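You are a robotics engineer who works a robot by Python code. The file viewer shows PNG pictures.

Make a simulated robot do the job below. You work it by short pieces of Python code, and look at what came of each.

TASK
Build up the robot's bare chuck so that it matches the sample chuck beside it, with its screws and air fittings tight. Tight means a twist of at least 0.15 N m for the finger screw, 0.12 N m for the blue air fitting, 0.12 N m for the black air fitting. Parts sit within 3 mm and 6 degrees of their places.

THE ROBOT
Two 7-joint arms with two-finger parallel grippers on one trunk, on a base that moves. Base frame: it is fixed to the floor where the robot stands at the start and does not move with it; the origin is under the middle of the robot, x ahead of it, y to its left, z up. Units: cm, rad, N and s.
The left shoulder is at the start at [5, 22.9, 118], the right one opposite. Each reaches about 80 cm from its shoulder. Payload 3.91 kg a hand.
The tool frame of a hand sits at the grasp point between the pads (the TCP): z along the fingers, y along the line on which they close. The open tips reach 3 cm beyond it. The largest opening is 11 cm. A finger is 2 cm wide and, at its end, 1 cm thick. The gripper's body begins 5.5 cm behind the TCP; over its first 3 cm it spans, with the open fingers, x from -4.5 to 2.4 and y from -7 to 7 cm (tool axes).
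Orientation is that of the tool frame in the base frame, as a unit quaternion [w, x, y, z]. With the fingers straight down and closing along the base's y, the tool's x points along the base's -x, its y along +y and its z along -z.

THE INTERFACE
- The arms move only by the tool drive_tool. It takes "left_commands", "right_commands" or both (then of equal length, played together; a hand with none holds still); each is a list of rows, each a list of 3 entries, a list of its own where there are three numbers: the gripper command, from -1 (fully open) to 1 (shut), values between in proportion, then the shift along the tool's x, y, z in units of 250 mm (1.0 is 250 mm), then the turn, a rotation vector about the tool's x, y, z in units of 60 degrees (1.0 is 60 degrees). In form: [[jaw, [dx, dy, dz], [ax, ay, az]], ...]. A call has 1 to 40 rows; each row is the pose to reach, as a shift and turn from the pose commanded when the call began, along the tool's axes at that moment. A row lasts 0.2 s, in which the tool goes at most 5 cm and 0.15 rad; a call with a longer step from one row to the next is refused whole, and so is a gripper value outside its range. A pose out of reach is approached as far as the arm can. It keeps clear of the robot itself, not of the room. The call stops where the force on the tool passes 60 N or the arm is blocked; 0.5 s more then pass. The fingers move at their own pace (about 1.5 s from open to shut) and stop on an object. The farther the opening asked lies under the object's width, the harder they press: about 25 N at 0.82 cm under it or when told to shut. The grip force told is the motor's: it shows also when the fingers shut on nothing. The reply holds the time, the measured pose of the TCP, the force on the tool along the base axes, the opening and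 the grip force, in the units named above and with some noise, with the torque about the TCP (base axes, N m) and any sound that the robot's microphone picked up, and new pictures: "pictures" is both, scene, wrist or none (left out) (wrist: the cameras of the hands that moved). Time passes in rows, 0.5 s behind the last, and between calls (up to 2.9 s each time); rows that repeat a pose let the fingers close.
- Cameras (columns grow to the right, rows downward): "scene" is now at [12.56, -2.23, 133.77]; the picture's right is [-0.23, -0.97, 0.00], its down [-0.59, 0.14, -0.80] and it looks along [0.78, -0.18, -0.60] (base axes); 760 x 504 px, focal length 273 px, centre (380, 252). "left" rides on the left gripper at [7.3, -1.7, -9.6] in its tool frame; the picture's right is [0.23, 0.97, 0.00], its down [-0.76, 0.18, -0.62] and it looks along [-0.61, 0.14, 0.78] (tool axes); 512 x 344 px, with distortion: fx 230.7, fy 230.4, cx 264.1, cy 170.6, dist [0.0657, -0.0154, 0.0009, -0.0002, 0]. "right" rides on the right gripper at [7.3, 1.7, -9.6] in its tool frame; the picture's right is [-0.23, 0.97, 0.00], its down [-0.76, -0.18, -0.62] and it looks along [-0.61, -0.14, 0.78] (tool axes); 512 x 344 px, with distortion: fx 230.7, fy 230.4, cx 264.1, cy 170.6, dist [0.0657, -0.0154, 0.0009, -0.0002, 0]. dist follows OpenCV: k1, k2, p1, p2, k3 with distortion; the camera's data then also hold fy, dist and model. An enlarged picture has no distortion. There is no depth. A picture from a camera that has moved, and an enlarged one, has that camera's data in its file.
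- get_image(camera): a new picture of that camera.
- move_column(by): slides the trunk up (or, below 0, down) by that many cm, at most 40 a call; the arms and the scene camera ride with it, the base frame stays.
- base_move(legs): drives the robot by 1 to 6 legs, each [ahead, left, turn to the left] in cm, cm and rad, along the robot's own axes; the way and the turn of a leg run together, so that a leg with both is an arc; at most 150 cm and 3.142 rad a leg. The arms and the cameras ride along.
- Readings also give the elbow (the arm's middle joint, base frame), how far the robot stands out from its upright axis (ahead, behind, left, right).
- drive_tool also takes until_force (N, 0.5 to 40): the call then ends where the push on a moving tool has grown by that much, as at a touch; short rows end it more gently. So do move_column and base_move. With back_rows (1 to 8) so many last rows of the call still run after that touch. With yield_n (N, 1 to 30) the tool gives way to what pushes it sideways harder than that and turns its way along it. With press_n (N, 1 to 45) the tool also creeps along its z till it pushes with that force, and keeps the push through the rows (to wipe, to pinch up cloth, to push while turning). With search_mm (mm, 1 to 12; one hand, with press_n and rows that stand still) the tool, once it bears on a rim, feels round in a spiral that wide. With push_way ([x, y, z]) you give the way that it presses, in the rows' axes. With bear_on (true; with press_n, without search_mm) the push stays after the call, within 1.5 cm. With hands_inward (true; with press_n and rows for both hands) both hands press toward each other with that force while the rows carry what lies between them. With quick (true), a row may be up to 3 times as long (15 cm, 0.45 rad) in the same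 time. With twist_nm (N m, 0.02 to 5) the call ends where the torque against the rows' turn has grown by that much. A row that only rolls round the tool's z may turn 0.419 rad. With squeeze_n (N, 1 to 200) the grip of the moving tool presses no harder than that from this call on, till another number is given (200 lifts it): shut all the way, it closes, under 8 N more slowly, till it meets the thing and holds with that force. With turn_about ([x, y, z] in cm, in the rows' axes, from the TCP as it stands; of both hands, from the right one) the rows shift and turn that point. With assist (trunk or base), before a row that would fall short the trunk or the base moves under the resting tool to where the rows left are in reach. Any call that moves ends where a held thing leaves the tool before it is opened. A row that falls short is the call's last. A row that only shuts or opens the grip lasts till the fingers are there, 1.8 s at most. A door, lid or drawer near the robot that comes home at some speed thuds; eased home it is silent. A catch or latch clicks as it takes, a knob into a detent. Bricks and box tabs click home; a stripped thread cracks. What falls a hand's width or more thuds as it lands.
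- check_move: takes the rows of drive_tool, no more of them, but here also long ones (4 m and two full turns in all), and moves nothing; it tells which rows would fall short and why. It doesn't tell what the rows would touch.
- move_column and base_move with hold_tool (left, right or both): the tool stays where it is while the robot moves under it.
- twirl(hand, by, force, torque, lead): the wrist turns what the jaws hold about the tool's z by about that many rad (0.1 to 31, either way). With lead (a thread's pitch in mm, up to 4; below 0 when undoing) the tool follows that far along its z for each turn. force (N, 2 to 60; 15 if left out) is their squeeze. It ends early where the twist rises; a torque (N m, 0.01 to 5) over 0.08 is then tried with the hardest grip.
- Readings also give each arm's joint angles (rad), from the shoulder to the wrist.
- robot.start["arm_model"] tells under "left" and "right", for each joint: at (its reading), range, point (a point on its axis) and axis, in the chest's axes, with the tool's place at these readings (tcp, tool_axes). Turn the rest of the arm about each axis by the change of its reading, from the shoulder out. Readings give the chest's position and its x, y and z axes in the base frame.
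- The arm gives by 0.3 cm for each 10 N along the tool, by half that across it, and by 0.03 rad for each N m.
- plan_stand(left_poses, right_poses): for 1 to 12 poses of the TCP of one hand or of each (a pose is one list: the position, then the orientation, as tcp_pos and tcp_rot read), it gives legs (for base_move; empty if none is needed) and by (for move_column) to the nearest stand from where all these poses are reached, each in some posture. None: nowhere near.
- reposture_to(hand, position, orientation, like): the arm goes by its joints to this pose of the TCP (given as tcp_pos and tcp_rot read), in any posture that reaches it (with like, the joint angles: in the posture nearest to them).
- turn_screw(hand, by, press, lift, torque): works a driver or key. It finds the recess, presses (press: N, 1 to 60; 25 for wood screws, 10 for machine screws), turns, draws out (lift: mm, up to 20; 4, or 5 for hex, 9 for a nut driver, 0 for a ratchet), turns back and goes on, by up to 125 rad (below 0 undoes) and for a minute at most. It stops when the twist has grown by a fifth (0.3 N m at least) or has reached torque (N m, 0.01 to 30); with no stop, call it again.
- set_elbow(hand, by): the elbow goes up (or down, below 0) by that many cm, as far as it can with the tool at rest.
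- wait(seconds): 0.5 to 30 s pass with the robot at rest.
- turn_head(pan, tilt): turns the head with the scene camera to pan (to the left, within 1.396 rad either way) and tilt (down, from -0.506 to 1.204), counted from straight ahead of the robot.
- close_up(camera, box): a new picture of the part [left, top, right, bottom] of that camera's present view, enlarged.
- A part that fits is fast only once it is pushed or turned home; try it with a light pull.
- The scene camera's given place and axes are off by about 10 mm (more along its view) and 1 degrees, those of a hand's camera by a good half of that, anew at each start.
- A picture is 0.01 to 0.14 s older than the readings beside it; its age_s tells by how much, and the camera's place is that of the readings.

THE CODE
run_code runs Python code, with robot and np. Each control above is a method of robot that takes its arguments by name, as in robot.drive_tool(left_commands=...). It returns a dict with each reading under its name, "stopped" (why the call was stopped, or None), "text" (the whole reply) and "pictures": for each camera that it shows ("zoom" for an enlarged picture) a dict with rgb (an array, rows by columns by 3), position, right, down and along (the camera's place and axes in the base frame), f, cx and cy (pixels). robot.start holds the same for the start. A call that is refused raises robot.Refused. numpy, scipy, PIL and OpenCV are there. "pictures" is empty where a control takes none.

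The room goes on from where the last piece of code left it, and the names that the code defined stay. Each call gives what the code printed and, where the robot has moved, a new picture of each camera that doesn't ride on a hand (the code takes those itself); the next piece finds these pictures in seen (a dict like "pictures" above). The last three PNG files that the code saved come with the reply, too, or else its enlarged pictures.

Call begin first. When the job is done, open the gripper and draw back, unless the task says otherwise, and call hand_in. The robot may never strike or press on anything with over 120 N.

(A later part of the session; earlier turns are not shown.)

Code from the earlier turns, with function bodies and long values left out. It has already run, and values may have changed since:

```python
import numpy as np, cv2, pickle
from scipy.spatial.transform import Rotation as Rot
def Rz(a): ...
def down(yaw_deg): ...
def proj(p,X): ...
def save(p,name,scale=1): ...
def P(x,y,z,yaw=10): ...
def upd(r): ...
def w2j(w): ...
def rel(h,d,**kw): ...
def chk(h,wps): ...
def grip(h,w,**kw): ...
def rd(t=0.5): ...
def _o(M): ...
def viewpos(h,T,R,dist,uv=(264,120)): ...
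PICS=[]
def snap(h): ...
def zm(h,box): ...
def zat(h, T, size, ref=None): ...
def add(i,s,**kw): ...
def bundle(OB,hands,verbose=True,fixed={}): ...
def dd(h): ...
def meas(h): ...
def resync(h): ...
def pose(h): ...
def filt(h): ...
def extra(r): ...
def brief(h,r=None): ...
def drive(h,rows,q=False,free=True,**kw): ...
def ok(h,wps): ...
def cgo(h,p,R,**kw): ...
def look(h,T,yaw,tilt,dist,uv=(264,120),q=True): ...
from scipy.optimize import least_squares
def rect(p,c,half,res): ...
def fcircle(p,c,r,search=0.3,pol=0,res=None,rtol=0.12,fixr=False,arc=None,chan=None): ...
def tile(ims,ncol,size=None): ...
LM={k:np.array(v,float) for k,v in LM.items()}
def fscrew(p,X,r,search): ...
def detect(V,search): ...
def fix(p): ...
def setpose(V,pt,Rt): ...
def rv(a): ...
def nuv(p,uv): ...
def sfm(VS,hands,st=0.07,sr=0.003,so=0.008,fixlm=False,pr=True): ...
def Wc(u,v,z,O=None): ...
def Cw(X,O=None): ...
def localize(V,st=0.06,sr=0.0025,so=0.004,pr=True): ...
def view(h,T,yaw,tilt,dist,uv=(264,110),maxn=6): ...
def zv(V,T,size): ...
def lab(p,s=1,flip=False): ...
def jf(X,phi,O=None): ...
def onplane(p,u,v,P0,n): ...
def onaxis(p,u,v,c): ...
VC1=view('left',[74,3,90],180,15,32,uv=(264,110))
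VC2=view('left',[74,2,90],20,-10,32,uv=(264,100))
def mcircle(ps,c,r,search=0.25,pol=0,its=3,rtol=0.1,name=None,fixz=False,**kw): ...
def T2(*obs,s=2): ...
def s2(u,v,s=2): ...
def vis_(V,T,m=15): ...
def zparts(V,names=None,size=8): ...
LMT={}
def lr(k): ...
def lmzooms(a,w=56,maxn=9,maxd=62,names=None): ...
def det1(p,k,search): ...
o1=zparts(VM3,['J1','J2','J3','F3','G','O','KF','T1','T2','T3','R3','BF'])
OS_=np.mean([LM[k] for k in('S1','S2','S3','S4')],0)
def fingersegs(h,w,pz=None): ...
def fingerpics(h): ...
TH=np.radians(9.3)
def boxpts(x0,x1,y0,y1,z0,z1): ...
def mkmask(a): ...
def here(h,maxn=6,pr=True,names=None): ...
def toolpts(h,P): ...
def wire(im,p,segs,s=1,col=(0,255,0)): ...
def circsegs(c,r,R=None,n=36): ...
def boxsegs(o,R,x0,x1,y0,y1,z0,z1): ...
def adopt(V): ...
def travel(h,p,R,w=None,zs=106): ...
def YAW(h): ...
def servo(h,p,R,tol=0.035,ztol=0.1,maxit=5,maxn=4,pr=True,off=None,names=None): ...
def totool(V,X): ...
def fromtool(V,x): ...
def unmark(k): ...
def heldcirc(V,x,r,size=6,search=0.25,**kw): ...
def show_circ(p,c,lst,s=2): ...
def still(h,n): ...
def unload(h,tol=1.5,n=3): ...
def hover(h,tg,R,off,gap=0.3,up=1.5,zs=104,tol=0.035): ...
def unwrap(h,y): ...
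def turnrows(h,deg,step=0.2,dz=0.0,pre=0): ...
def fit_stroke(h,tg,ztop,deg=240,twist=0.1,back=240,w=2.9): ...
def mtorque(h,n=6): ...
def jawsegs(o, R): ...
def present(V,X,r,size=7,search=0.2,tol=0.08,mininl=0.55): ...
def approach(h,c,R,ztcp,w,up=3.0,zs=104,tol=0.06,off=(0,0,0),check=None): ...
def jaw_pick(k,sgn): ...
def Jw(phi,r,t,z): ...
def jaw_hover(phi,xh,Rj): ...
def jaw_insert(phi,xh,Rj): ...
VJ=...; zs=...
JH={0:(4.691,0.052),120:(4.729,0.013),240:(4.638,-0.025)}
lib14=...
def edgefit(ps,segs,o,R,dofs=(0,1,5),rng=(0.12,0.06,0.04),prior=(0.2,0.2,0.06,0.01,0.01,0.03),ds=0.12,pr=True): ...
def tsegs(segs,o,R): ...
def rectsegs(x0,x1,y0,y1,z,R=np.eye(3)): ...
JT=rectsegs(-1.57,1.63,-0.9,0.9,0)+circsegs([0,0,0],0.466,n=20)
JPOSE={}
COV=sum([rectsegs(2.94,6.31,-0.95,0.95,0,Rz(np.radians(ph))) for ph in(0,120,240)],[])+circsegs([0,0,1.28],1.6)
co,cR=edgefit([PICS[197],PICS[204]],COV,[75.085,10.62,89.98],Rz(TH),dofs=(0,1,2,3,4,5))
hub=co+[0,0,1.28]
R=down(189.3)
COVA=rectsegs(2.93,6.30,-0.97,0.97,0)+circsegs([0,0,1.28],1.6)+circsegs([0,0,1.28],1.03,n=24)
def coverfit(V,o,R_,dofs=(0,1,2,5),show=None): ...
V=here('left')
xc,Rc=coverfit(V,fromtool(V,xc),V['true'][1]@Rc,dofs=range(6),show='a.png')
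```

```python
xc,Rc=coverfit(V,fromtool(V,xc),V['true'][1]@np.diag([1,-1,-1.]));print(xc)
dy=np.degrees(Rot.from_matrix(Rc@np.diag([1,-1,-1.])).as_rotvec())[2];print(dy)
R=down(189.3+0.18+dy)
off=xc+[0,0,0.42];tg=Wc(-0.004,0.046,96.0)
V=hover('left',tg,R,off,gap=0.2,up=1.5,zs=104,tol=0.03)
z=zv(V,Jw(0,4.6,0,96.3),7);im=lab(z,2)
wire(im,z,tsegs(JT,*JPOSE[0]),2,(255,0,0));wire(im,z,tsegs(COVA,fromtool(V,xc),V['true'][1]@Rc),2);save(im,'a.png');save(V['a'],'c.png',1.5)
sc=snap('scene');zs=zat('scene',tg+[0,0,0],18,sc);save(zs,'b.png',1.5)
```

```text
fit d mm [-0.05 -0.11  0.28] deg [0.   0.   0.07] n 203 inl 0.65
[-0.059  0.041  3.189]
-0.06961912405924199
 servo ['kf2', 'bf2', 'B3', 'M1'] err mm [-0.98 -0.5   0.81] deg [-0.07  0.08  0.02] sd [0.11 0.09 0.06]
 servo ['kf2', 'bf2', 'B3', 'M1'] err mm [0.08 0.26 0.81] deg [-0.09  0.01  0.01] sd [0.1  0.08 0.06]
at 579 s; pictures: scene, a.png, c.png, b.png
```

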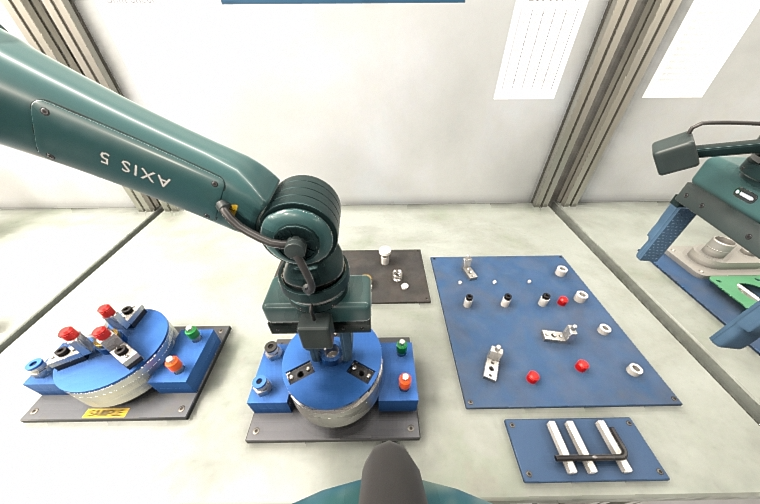

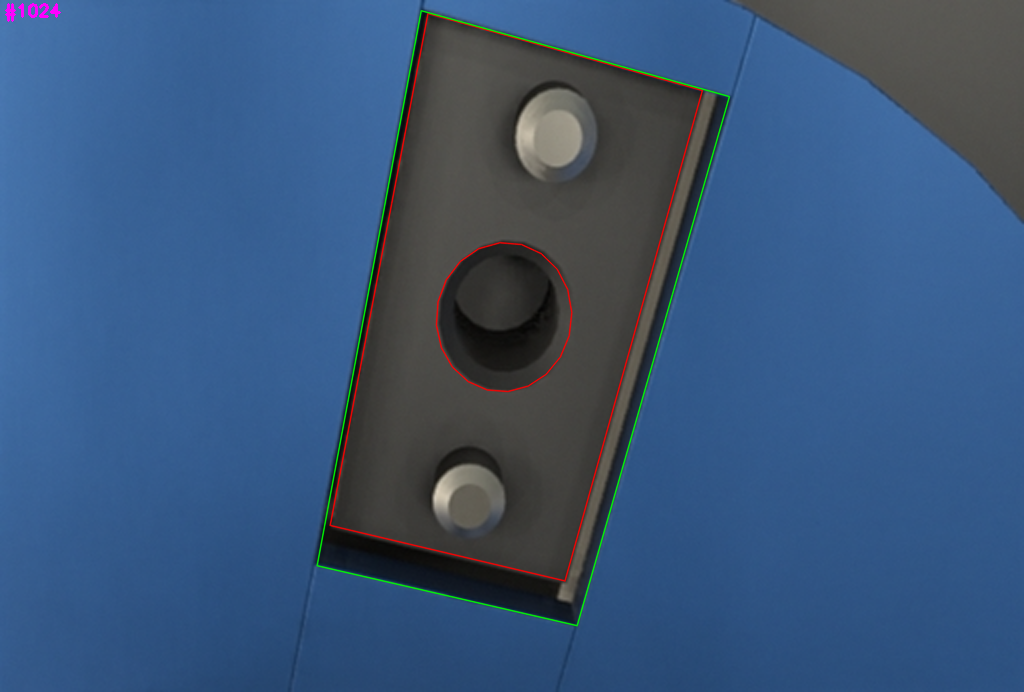

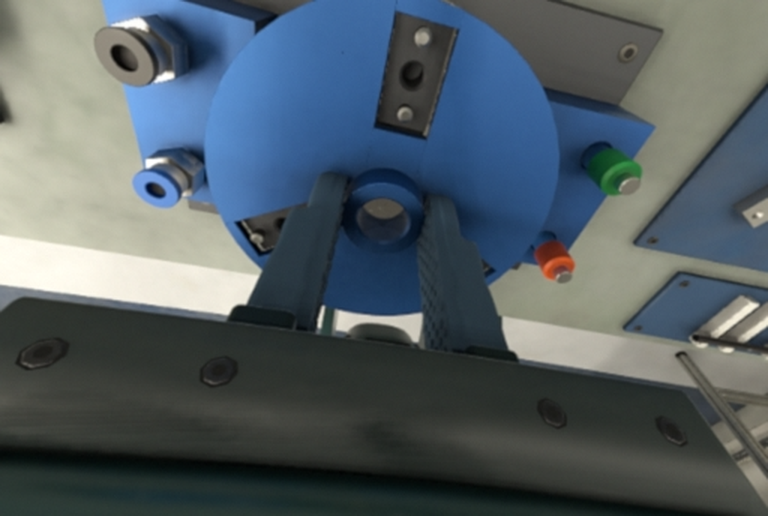

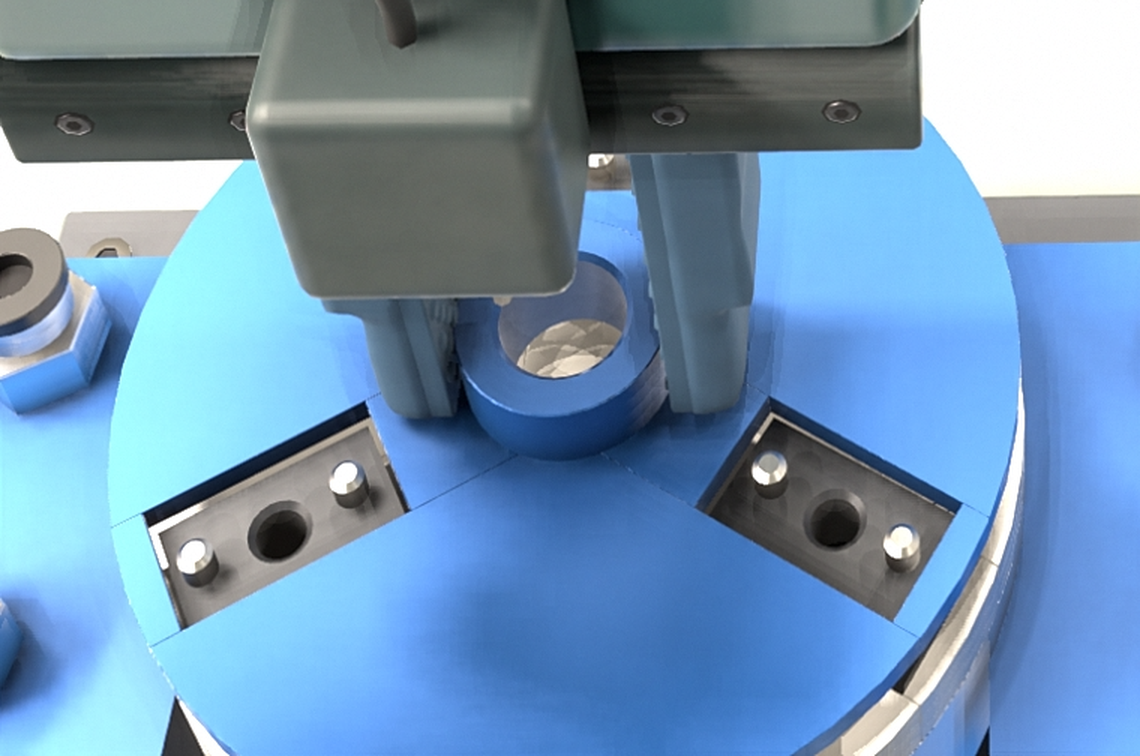

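```python
r=rel('left',[0,0,-1.8],step=0.1,free=False,until_force=4)
V=here('left',maxn=4);print('cover top',Cw(fromtool(V,xc)))
sc=snap('scene');zs=zat('scene',tg+[0,0,0],18,sc);save(zs,'b.png',1.5)
```

```text
left p=[52.23 -1.21 98.47] cmd=[52.23 -1.21 98.47] yaw=-170.6 tilt=[0.1 0. ] F=[0.3, 0.8, -2.4] T=[0.01, 0.01, 0.02] w=3.08 g=25.2 stop=stopped in row 17 (left hand): the force on the tool changed by as much as was asked; the commanded pose now lies on the row's line, as far along as the tool got | stopped in row 17 (left hand): the force on the tool changed by as much as was asked; the commanded pose now lies on the row's line, as far along as the tool got
loc left ['kf2', 'bf2', 'B3', 'M1'] true-cmd mm [-0.16 -0.39 -0.74] deg [-0.02 -0.06 -0.02] sd [0.09 0.08 0.05] max 0.05
cover top [-0.05  -0.022 95.207]
at 583 s; pictures: scene, b.png
```

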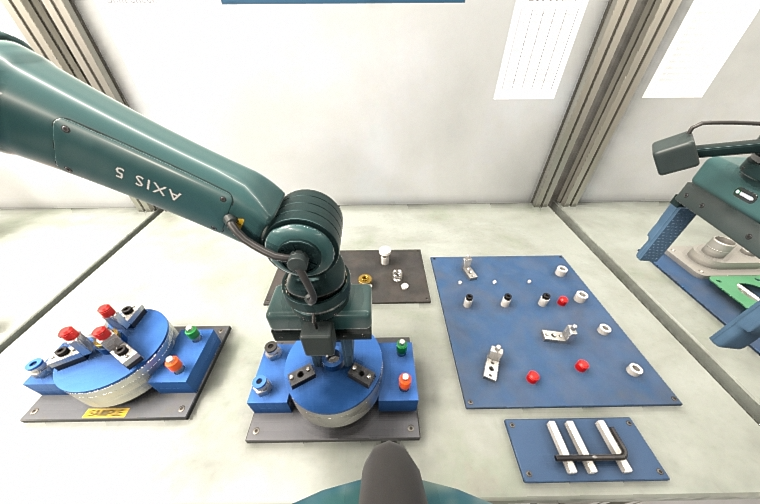

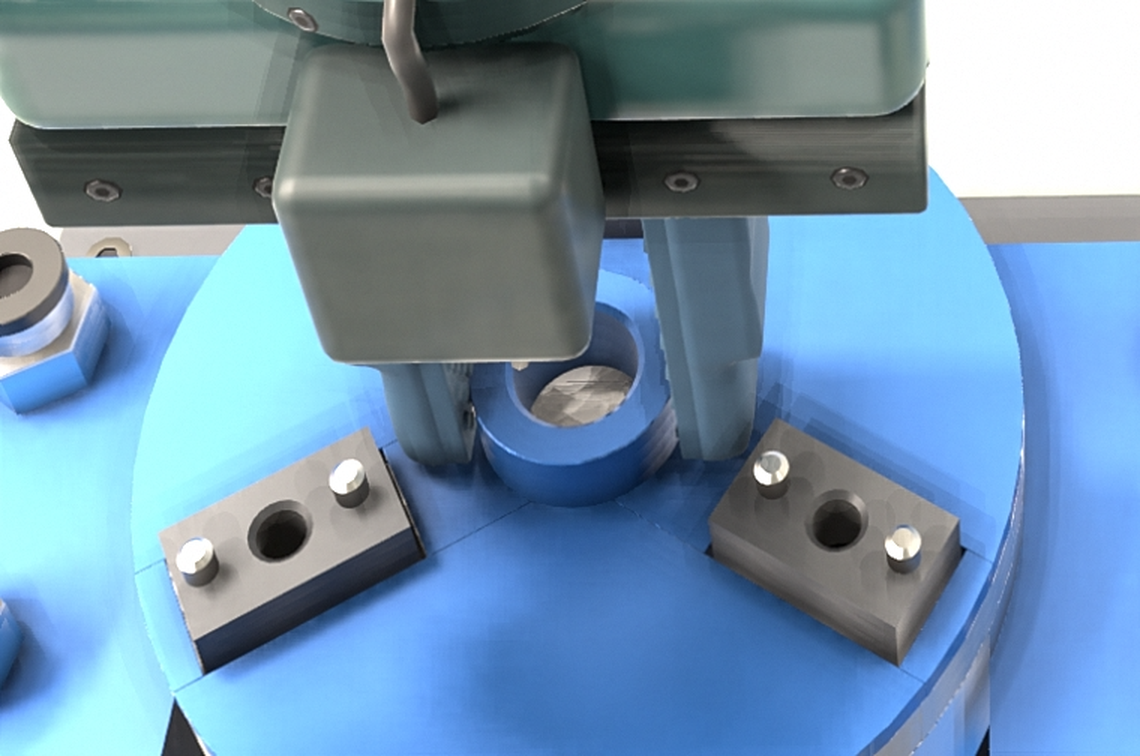

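```python
r=drive('left',still('left',8),press_n=12)
V=here('left',maxn=4);print('cover top',Cw(fromtool(V,xc)))
unload('left')
grip('left',3.7,q=True)
rel('left',[0,0,2.0],step=0.5,q=True,free=False,until_force=6,hold=1)
V=here('left',maxn=5);adopt(V)
xc2,Rc2=coverfit(V,Wc(0,0,95.1),Rz(TH),show='a.png');print(Cw(fromtool(V,xc2)))
rel('left',[0,0,5],q=True)
```

```text
left p=[52.25 -1.21 98.44] cmd=[52.25 -1.21 98.44] yaw=-170.6 tilt=[0.1 0. ] F=[-0.6, 1.8, 9.9] T=[0.01, 0.1, -0.03] w=3.08 g=25.1 stop=None
loc left ['kf2', 'bf2', 'B3', 'M1'] true-cmd mm [-0.19 -0.42 -0.78] deg [-0.06 -0.03 -0.04] sd [0.08 0.07 0.05] max 0.03
cover top [-0.035 -0.03  95.172]
 unloaded [ 1.2   0.24 -0.28]
loc left ['kf2', 'bf2', 'B3', 'M1', 'K2'] true-cmd mm [-0.5  -0.44 -0.75] deg [-0.1  -0.08 -0.01] sd [0.11 0.08 0.06] max 0.04
 fit d mm [-0.63 -0.54  0.21] deg [ 0.    0.   -0.17] n 190 inl 0.76
[-0.071 -0.043 95.121]
at 589 s; pictures: scene, a.png
```

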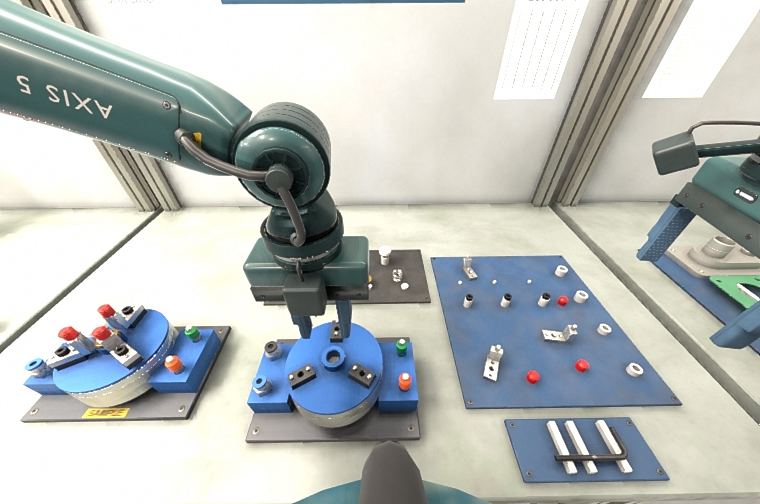

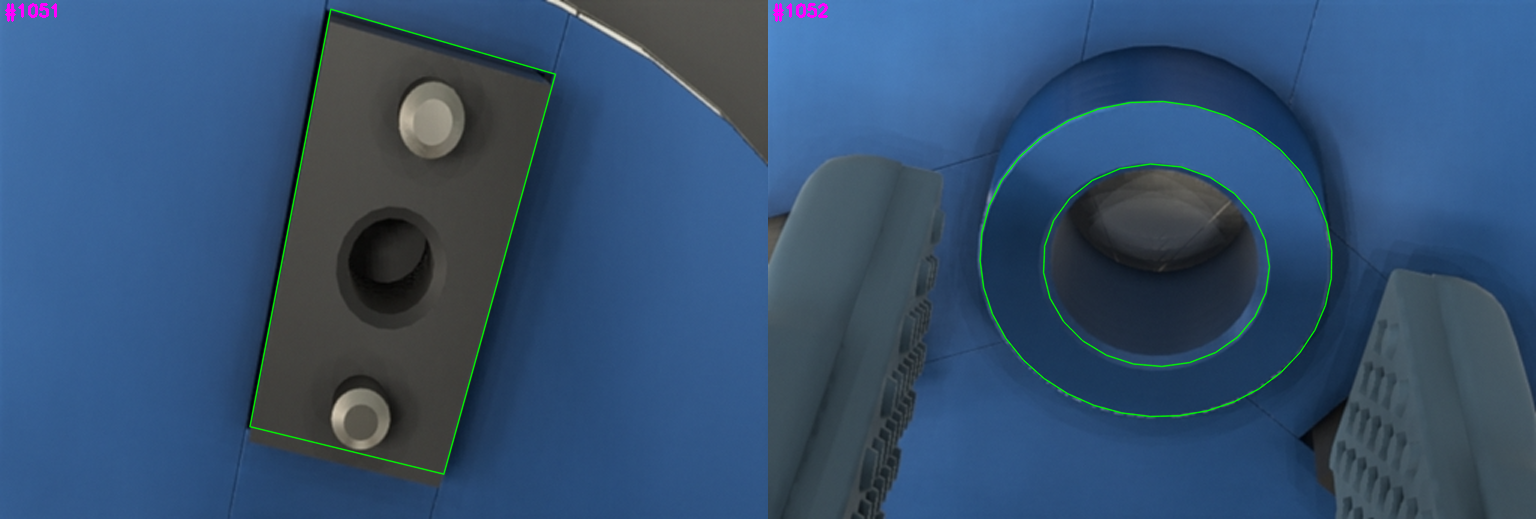

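```python
HUB=Wc(-0.071,-0.043,96.40)
travel('left',[66,16,108],down(189.3),w=8,zs=106)
lib15=r'''
SCAL=[np.zeros(3),np.zeros(3)]
def scene_here(names=None,search=0.5,pr=True):
    a=snap('scene');n=a['nom'];M0=_o(np.stack([n['right'],n['down'],n['along']],1));c0=n['position']
    def setp(p,x):
        p['position']=c0+M0@x[:3];p['right'],p['down'],p['along']=(M0@rv(x[3:])).T
    x=np.concatenate(SCAL);setp(a,x);ob=[]
    for k in names or ['B1','B4','M1','M4','M2','C1','C4','S4','K1','C3']:
        z=zat('scene',LM[k],max(5,2*search+3),a);setp(z,x);o=det1(z,k,search)
        if o is not None: ob.append((k,z,o['uv']))
    def res(x):
        out=[]
        for k,z,uv in ob: setp(z,x);out+=list((proj(z,LM[k])[0]-uv)/z['f']*((LM[k]-c0)@M0[:,2])/0.005)
        return np.concatenate([out,(x[:3]-SCAL[0])/(0.1 if SCAL[0].any() else 2),(x[3:]-SCAL[1])/(0.003 if SCAL[0].any() else 0.03)])
    s=least_squares(res,x,x_scale='jac');s=least_squares(res,s.x,loss='soft_l1',f_scale=2.5,x_scale='jac');x=s.x
    if pr: print('scene',[o[0] for o in ob],x[:3],np.degrees(x[3:]),'max mm %.2f'%(np.abs(res(x)[:-6]).max()*0.05 if ob else 0))
    if len(ob)>=4 and not SCAL[0].any(): SCAL[0],SCAL[1]=x[:3].copy(),x[3:].copy()
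    setp(a,x);return a
def szoom(a,T,size):
    z=zat('scene',T,size,a)
    for k in('position','right','down','along'): z[k]=a[k]
    return z
'''
open('lib.py','a').write(lib15); exec(lib15)
sa=scene_here(search=2.2)
br=np.array([73.525,-1.335,90.25]);sp=np.array([76.381,-7.97,90.23])
zb=szoom(sa,br-[0,0,1],7);zsp=szoom(sa,sp-[0,0,1],7);zp=szoom(sa,[80.3,-4.4,90.5],9)
save(tile([show_circ(zb,br,[(1.4,90.25),(1.4,89.55),(0.9,88.46),(0.7,90.7)],1),show_circ(zsp,sp,[(1.0,90.23),(1.0,88.46)],1),lab(zp)],2),'a.png')
```

```text
scene ['B1', 'B4', 'M1', 'M4', 'M2', 'C1', 'C4', 'S4', 'K1', 'C3'] [-0.24   0.818  1.069] [0.46  0.005 0.436] max mm 0.11
at 591 s; pictures: scene, a.png
```

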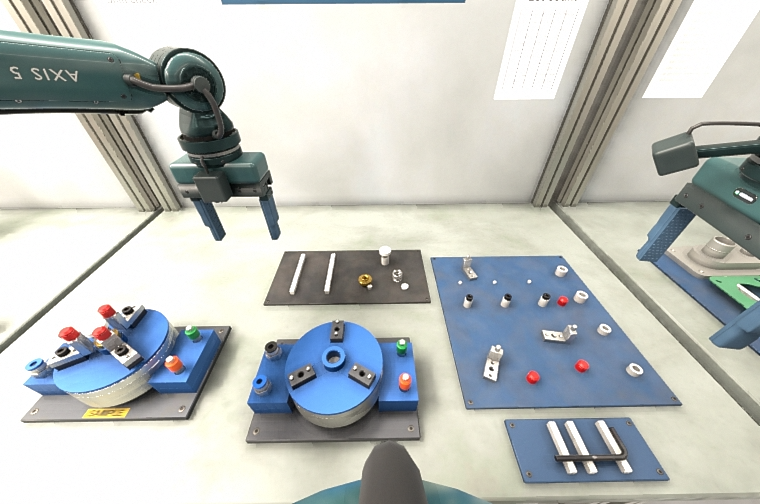

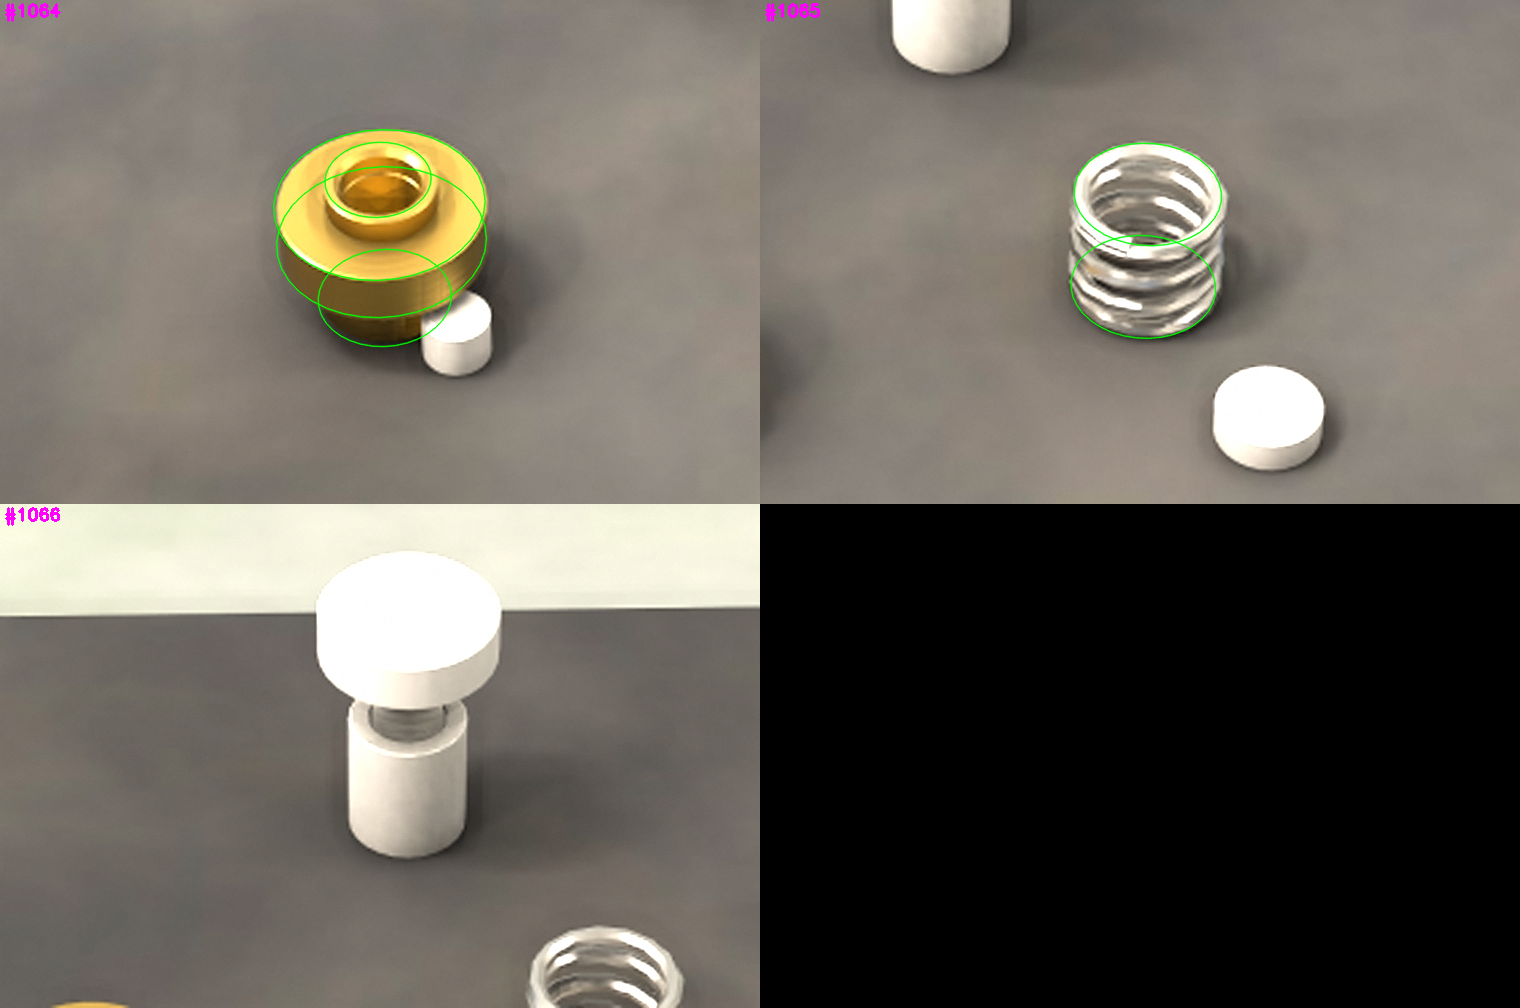

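```python
br,rr,v=mcircle([PICS[198],PICS[205],zb],br,1.395,name='brass');LM['br']=br.copy();LMT['br']=(1.395,0)
sp,rr,v=mcircle([PICS[198],PICS[205]],sp,1.01,name='spring')
R=down(189.3)
V=approach('left',br,R,92.66,4.2,up=2.5,zs=102,check=(br,1.395,8))
unmark('br');x0=totool(V,br);print(x0)
grip('left',0)
V=here('left',maxn=4);
x1,z1=heldcirc(V,x0,1.395,size=8)
rel('left',[0,0,3],step=0.6,free=False,until_force=12)
off=np.array([x1[0],x1[1],x1[2]+1.78])
V=hover('left',HUB,R,off,gap=0.3,zs=104)
x2,z2=heldcirc(V,x1,1.395,size=8)
im=lab(z2,2);wire(im,z2,circsegs(fromtool(V,x2),1.395),2);wire(im,z2,circsegs(HUB,1.03)+circsegs(HUB,1.6),2,(255,0,0));save(im,'a.png')
sc=snap('scene');zs=zat('scene',HUB,10,sc);save(zs,'b.png')
```

```text
brass [73.504 -1.364 90.264] r [np.float64(1.397), np.float64(1.392), np.float64(1.399)] inl [np.float64(0.93), np.float64(1.0), np.float64(1.0)] e [0.02  0.014 0.006]
spring [76.348 -7.988 90.245] r [np.float64(1.013), np.float64(1.015)] inl [np.float64(0.97), np.float64(0.82)] e [0.014 0.014]
 servo ['br', 'C4', 't1'] err mm [-0.05 -1.29 -1.1 ] deg [ 0.11  0.23 -0.14] sd [0.19 0.05 0.3 ]
 present? [0.002 0.    0.   ] r 1.401 inl 1.00
 servo ['br', 'C4'] err mm [0.42 0.24 0.94] deg [-0.13  0.02 -0.1 ] sd [0.21 0.05 0.34]
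 present? [-0.001  0.001  0.   ] r 1.406 inl 0.97
[ 0.044 -0.012  2.302]
left p=[73.52 -1.43 92.48] cmd=[73.46 -1.39 92.57] yaw=-170.7 tilt=[-0.1 -0. ] F=[0.5, 0.8, -0.3] T=[0.01, -0.02, -0.02] w=2.64 g=25.5 stop=None
loc left ['C4'] true-cmd mm [ 0.06 -0.25 -0.13] deg [-0.03  0.01 -0.02] sd [0.36 0.46 0.43] max 0.00
 held [0.033 0.014 2.302] r 1.404 inl 0.88
left p=[73.54 -1.4  95.53] cmd=[73.46 -1.39 95.57] yaw=-170.7 tilt=[-0.1 -0. ] F=[-0.1, -0.4, -0.5] T=[0.0, 0.01, -0.01] w=2.63 g=25.0 stop=None
 servo ['kf2', 'bf2', 'B3', 'M1'] err mm [0.17 2.7  0.68] deg [ 0.11 -0.27 -0.04] sd [0.12 0.1  0.06]
 servo ['kf2', 'bf2', 'B3', 'M1'] err mm [-1.32 -0.63  0.6 ] deg [ 0.11 -0.26 -0.08] sd [0.12 0.09 0.07]
 servo ['kf2', 'bf2', 'B3', 'B1'] err mm [-0.05 -0.47  0.57] deg [-0.02  0.31  0.02] sd [0.07 0.1  0.04]
 servo ['kf2', 'bf2', 'B3', 'M1'] err mm [ 0.5  -0.79 -1.45] deg [ 0.06 -0.29 -0.09] sd [0.11 0.09 0.06]
 servo ['kf2', 'bf2', 'B3', 'M1'] err mm [-0.51 -0.25  0.1 ] deg [ 0.06 -0.25 -0.05] sd [0.11 0.09 0.06]
 servo ['kf2', 'bf2', 'B3', 'M1'] err mm [-0.54 -0.47  0.14] deg [ 0.08 -0.27 -0.06] sd [0.11 0.09 0.06]
 servo ['kf2', 'bf2', 'B3', 'M1'] err mm [ 0.11 -0.19  0.18] deg [ 0.01  0.19 -0.08] sd [0.11 0.09 0.06]
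 held [0.009 0.017 2.302] r 1.373 inl 0.88
at 606 s; pictures: scene, a.png, b.png
```

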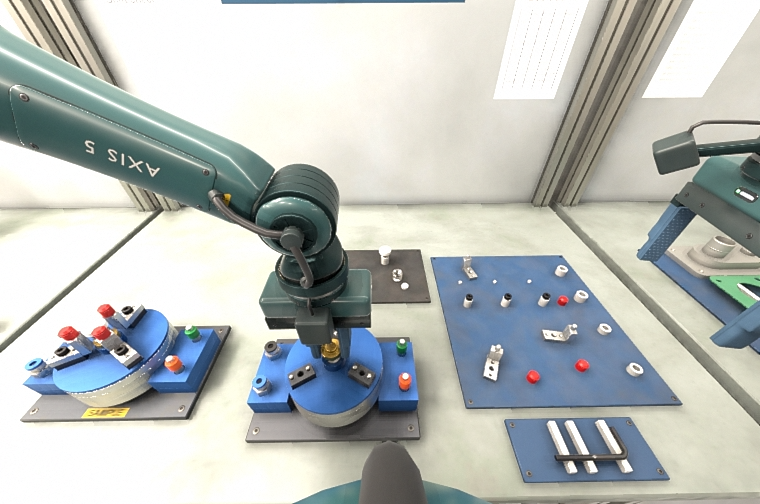

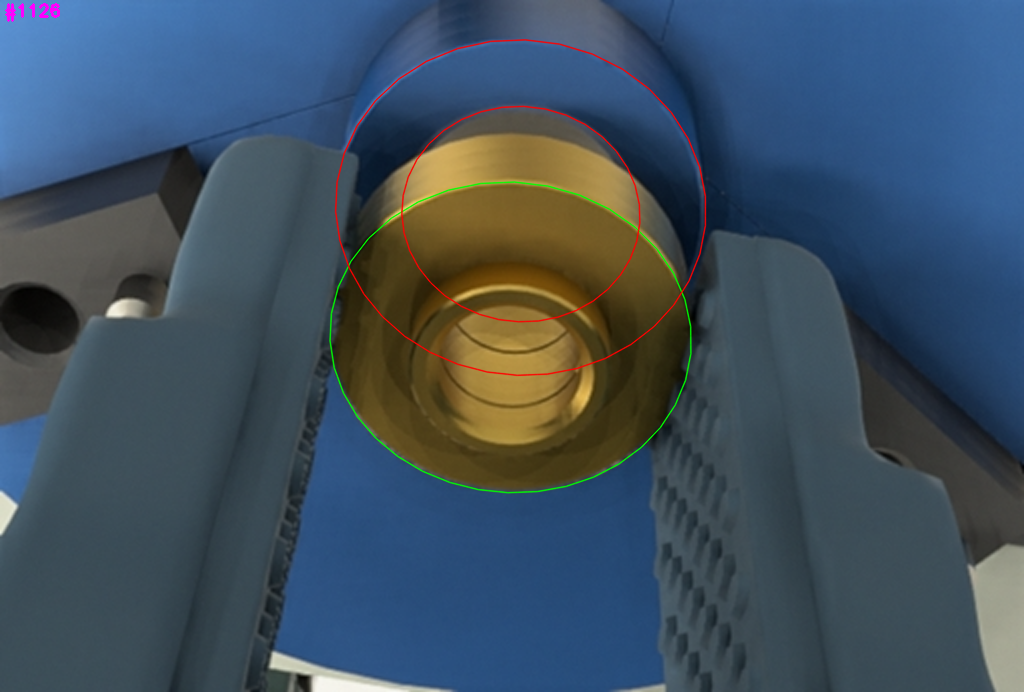

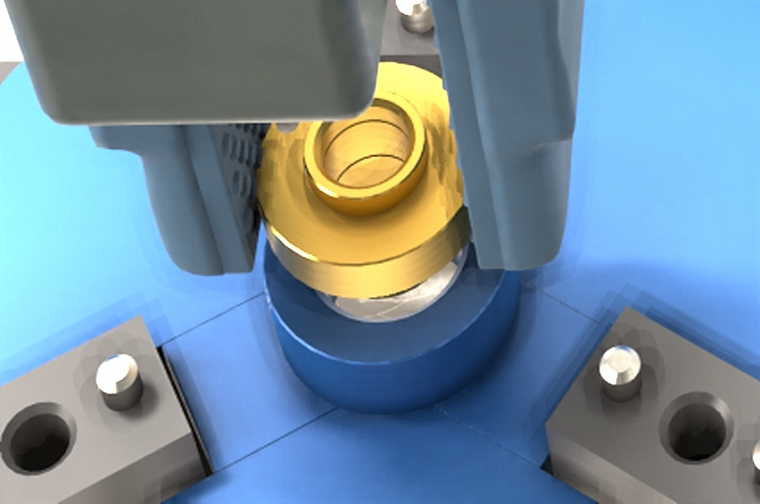

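```python
r=rel('left',[0,0,-1.7],step=0.1,free=False,until_force=5)
r=drive('left',still('left',8),press_n=10)
V=here('left',maxn=4);top=fromtool(V,x2);print('flange top',Cw(top))
if top[2]<97.3:
    unload('left')
    grip('left',3.4,q=True)
    rel('left',[0,0,2.0],step=0.5,q=True,free=False,until_force=6,hold=1)
    V=here('left',maxn=5);adopt(V)
    sa=scene_here(['B1','B4','M1','C4','S4','K1'])
    z=zv(V,top,8);zs=szoom(sa,top,9)
    BR,rr,v=mcircle([z,zs],top,1.395,name='brass');print(Cw(BR))
    save(tile([z,zs],2),'a.png')
    rel('left',[0,0,4],q=True)
o=fcircle(PICS[170],Wc(0,0,97.1,OS_),1.395,0.2,0,rtol=0.05);print('sample',onaxis(PICS[170],*o['uv'],OS_),o['inl']);save(show_circ(PICS[170],OS_,[(1.395,97.1),(1.6,96.4),(1.0,98.9),(1.4,99.8)]),'b.png')
```

```text
left p=[52.06 -1.13 99.67] cmd=[52.06 -1.13 99.67] yaw=-170.7 tilt=[-0.1 -0.2] F=[-0.1, -0.2, 0.7] T=[0.01, 0.03, 0.02] w=2.63 g=24.6 stop=stopped in row 17 (left hand): the force on the tool changed by as much as was asked; the commanded pose now lies on the row's line, as far along as the tool got | stopped in row 17 (left hand): the force on the tool changed by as much as was asked; the commanded pose now lies on the row's line, as far along as the tool got
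left p=[52.05 -1.13 99.67] cmd=[52.05 -1.13 99.67] yaw=-170.7 tilt=[-0.1 -0.4] F=[-1.1, 1.1, 9.9] T=[0.04, 0.07, -0.01] w=2.63 g=24.6 stop=None
loc left ['kf2', 'bf2', 'B3', 'M1'] true-cmd mm [ 0.45 -1.44 -1.13] deg [0.1  0.08 0.07] sd [0.1  0.08 0.06] max 0.04
flange top [-0.096 -0.01  97.255]
 unloaded [-0.08 -0.31 -0.09]
loc left ['kf2', 'bf2', 'B3', 'M1', 'K2'] true-cmd mm [ 0.71 -0.67 -1.65] deg [ 0.06  0.01 -0.26] sd [0.12 0.08 0.06] max 0.04
scene ['B1', 'B4', 'M1', 'C4', 'S4', 'K1'] [-0.225  0.835  1.061] [ 0.487 -0.006  0.443] max mm 0.08
brass [52.161 -1.275 97.237] r [np.float64(1.407), np.float64(1.397)] inl [np.float64(1.0), np.float64(0.93)] e [0.003 0.003]
[-0.05  -0.003 97.237]
sample (np.float64(97.22931127694915), np.float64(0.025701343964565037)) 0.4444444444444444
at 616 s; pictures: scene, a.png, b.png
```

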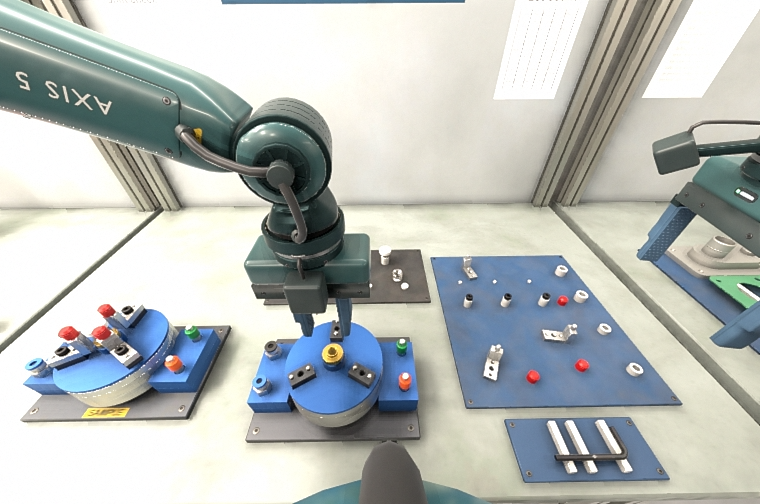

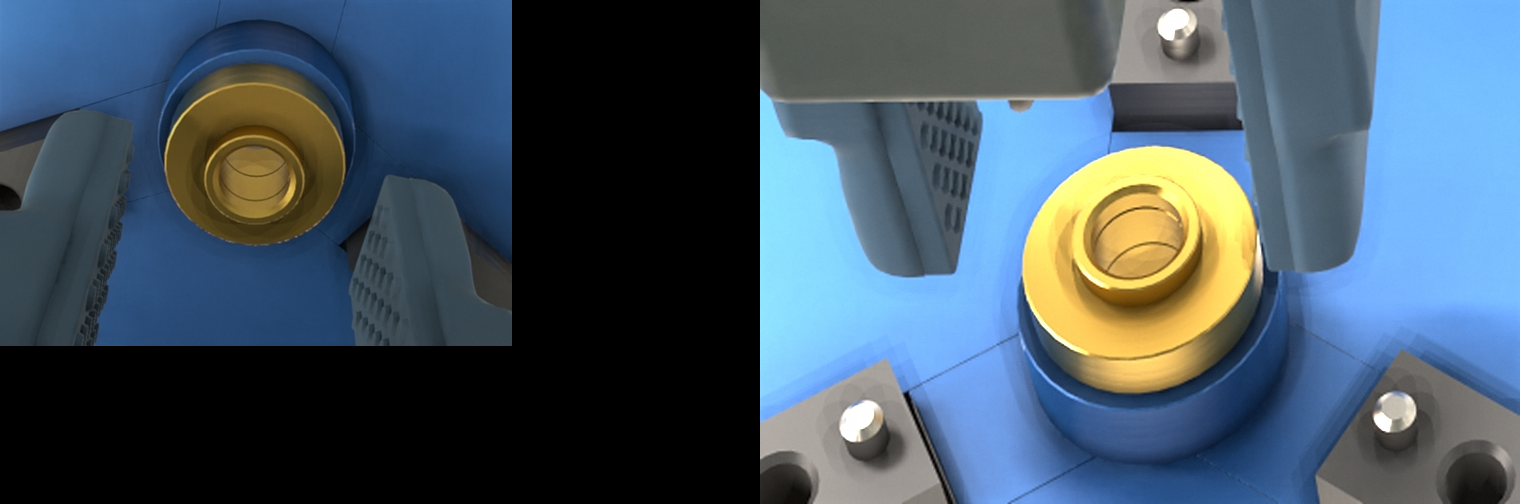

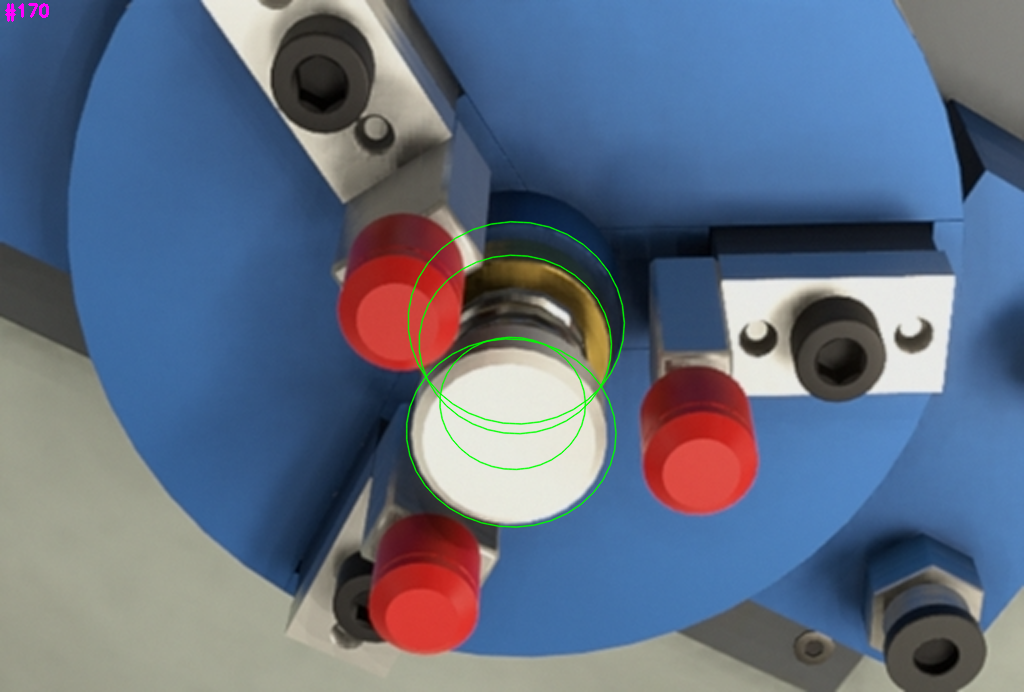

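```python
LM['sp']=sp.copy();LMT['sp']=(1.013,0)
R=down(189.3)
V=approach('left',sp,R,92.05,3.6,up=2.5,zs=104,check=(sp,1.013,7))
unmark('sp');x0=totool(V,sp);print(x0)
grip('left',0,squeeze_n=12)
V=here('left',maxn=4);
x1,z1=heldcirc(V,x0,1.013,size=7)
rel('left',[0,0,3],step=0.6,free=False,until_force=12)
off=np.array([x1[0],x1[1],x1[2]+1.78])
tg=np.array([BR[0],BR[1],97.7])
V=hover('left',tg,R,off,gap=0.25,zs=104)
x2,z2=heldcirc(V,x1,1.013,size=7)
im=lab(z2,2);wire(im,z2,circsegs(fromtool(V,x2),1.013)+circsegs(fromtool(V,off),1.013),2);wire(im,z2,circsegs(tg,0.7)+circsegs(BR,1.4),2,(255,0,0));save(im,'a.png')
sc=snap('scene');zs=zat('scene',tg,9,sc);save(zs,'b.png')
```

```text
servo ['sp', 'M2', 't1', 't2'] err mm [ 0.76 -1.13 -0.03] deg [-0.03  0.44  0.01] sd [0.12 0.1  0.13]
 present? [ 0.006 -0.015  0.   ] r 0.997 inl 0.89
 servo ['sp', 'M2'] err mm [ 1.9  -0.42 -0.17] deg [-0.18 -0.11 -0.41] sd [0.18 0.06 0.24]
 servo ['sp', 'M2'] err mm [ 0.72  0.51 -0.2 ] deg [-0.22 -0.15 -0.43] sd [0.16 0.06 0.22]
 servo ['sp', 'M2'] err mm [-0.97  0.18  0.24] deg [-0.04 -0.01 -0.12] sd [0.16 0.06 0.2 ]
 servo ['sp', 'M2'] err mm [0.28 0.75 0.3 ] deg [-0.07 -0.06 -0.1 ] sd [0.15 0.06 0.2 ]
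 servo ['sp', 'M2'] err mm [-1.01 -0.01  0.1 ] deg [-0.06 -0.03 -0.11] sd [0.15 0.06 0.2 ]
 servo ['sp', 'M2'] err mm [0.21 0.56 0.24] deg [-0.06 -0.07 -0.04] sd [0.15 0.06 0.2 ]
 present? [-0.002 -0.006  0.   ] r 1.015 inl 0.74
[ 0.031 -0.05   1.781]
left p=[76.45 -7.93 92.08] cmd=[76.33 -8.04 92.03] yaw=-171.3 tilt=[-0.3  0.4] F=[-0.3, 0.6, -0.5] T=[-0.01, 0.01, 0.02] w=2.01 g=12.4 stop=None
loc left ['M2'] true-cmd mm [-0.12 -0.02  0.54] deg [-0.04 -0.01 -0.08] sd [0.23 0.45 0.51] max 0.00
 held [0.074 0.097 1.781] r 1.015 inl 0.79
left p=[76.47 -7.93 95.08] cmd=[76.33 -8.04 95.03] yaw=-171.3 tilt=[-0.3  0.4] F=[0.9, 0.5, -0.9] T=[-0.02, -0.04, -0.01] w=2.0 g=12.4 stop=None
 servo ['kf2', 'bf2', 'B3', 'B1'] err mm [-0.4  -1.66 -0.18] deg [ 0.24 -0.22  0.5 ] sd [0.07 0.11 0.05]
 servo ['kf2', 'bf2', 'B3', 'B1'] err mm [-0.65 -0.35 -0.94] deg [ 0.24 -0.22  0.49] sd [0.07 0.11 0.04]
 servo ['kf2', 'bf2', 'B3', 'M1'] err mm [-0.76 -0.47  0.35] deg [-0.24  0.06 -0.07] sd [0.12 0.09 0.07]
 servo ['kf2', 'bf2', 'B3', 'M1'] err mm [-0.75 -0.55  0.34] deg [-0.26  0.05 -0.05] sd [0.12 0.09 0.07]
 servo ['kf2', 'bf2', 'B3', 'M1'] err mm [ 0.29 -0.41 -0.67] deg [-0.26  0.07 -0.07] sd [0.12 0.09 0.07]
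 servo ['kf2', 'bf2', 'B3', 'M1'] err mm [ 0.05 -0.37  0.23] deg [ 0.25  0.11 -0.08] sd [0.12 0.09 0.07]
 servo ['kf2', 'bf2', 'B3', 'M1'] err mm [ 0.18 -0.33  0.29] deg [ 0.23  0.11 -0.08] sd [0.12 0.09 0.07]
 servo ['kf2', 'bf2', 'B3', 'M1'] err mm [0.47 0.13 0.05] deg [-0.26  0.04 -0.02] sd [0.12 0.09 0.07]
 held [ 0.359 -0.072  1.782] r 0.995 inl 0.64
at 635 s; pictures: scene, a.png, b.png
```

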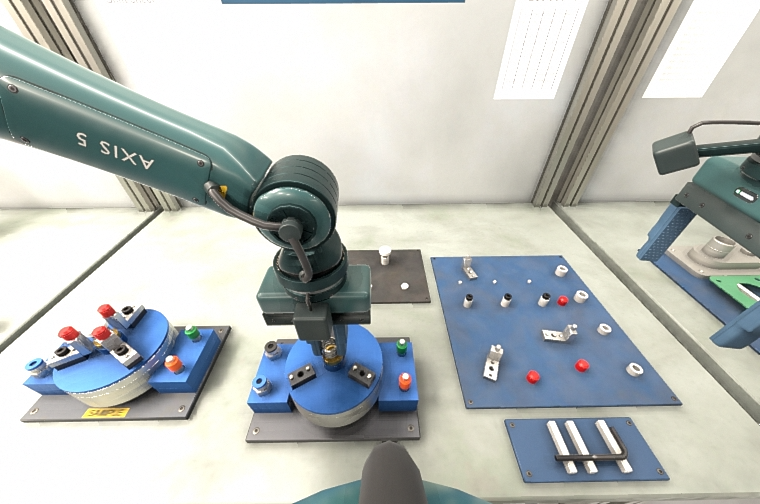

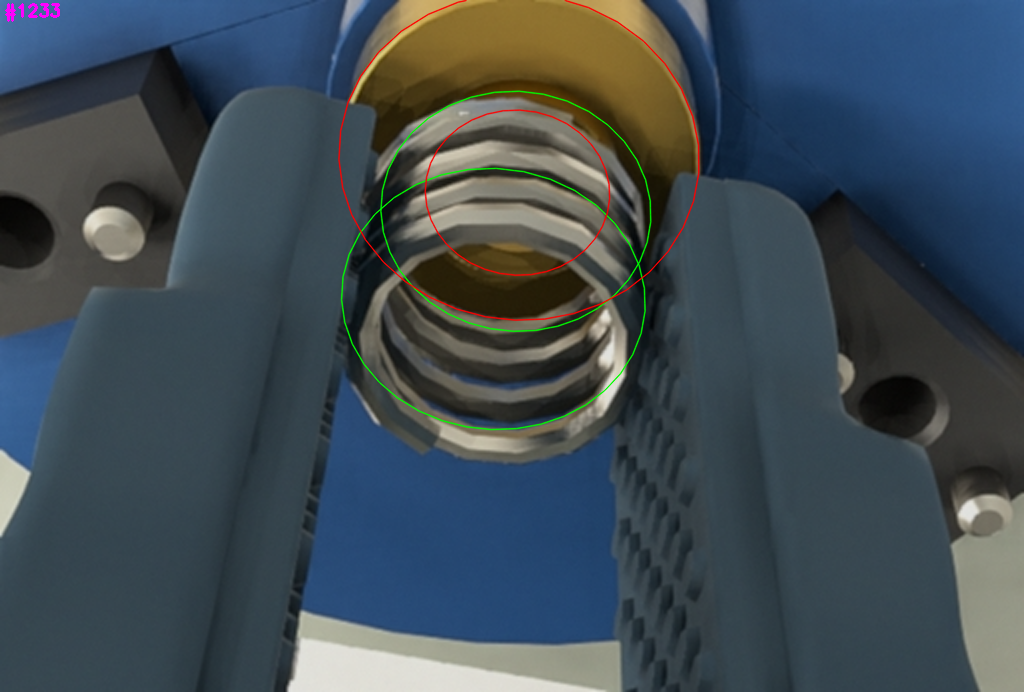

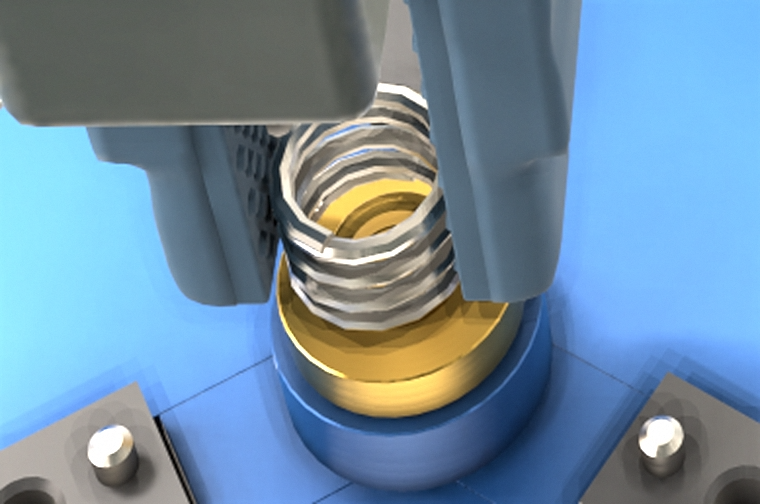

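```python
off=np.array([0.035,0.02,3.56])
V=servo('left',tg+[0,0,0.2],R,off=off,tol=0.035)
z2=zv(V,fromtool(V,off-[0,0,0.8]),7)
im=lab(z2,2);wire(im,z2,circsegs(fromtool(V,off-[0,0,1.78]),1.013)+circsegs(fromtool(V,off),1.013),2);wire(im,z2,circsegs(tg,0.7)+circsegs(BR,1.4),2,(255,0,0));save(im,'a.png')
sa=scene_here(['B1','B4','M1','C4','S4','K1']);zs=szoom(sa,tg,8)
im=lab(zs,1.5);wire(im,zs,circsegs(fromtool(V,off-[0,0,1.78]),1.013)+circsegs(fromtool(V,off),1.013),1.5);wire(im,zs,circsegs(tg,0.7)+circsegs(BR,1.4),1.5,(255,0,0));save(im,'b.png')
```

```text
servo ['kf2', 'bf2', 'B3', 'M1'] err mm [ 0.98 -0.55 -0.46] deg [-0.27  0.05 -0.01] sd [0.11 0.09 0.07]
 servo ['kf2', 'bf2', 'B3', 'M1'] err mm [-0.25  0.06 -0.43] deg [-0.26  0.07 -0.06] sd [0.12 0.09 0.06]
scene ['B1', 'B4', 'M1', 'C4', 'S4', 'K1'] [-0.225  0.839  1.047] [ 0.486 -0.001  0.44 ] max mm 0.07
at 636 s; pictures: scene, a.png, b.png
```

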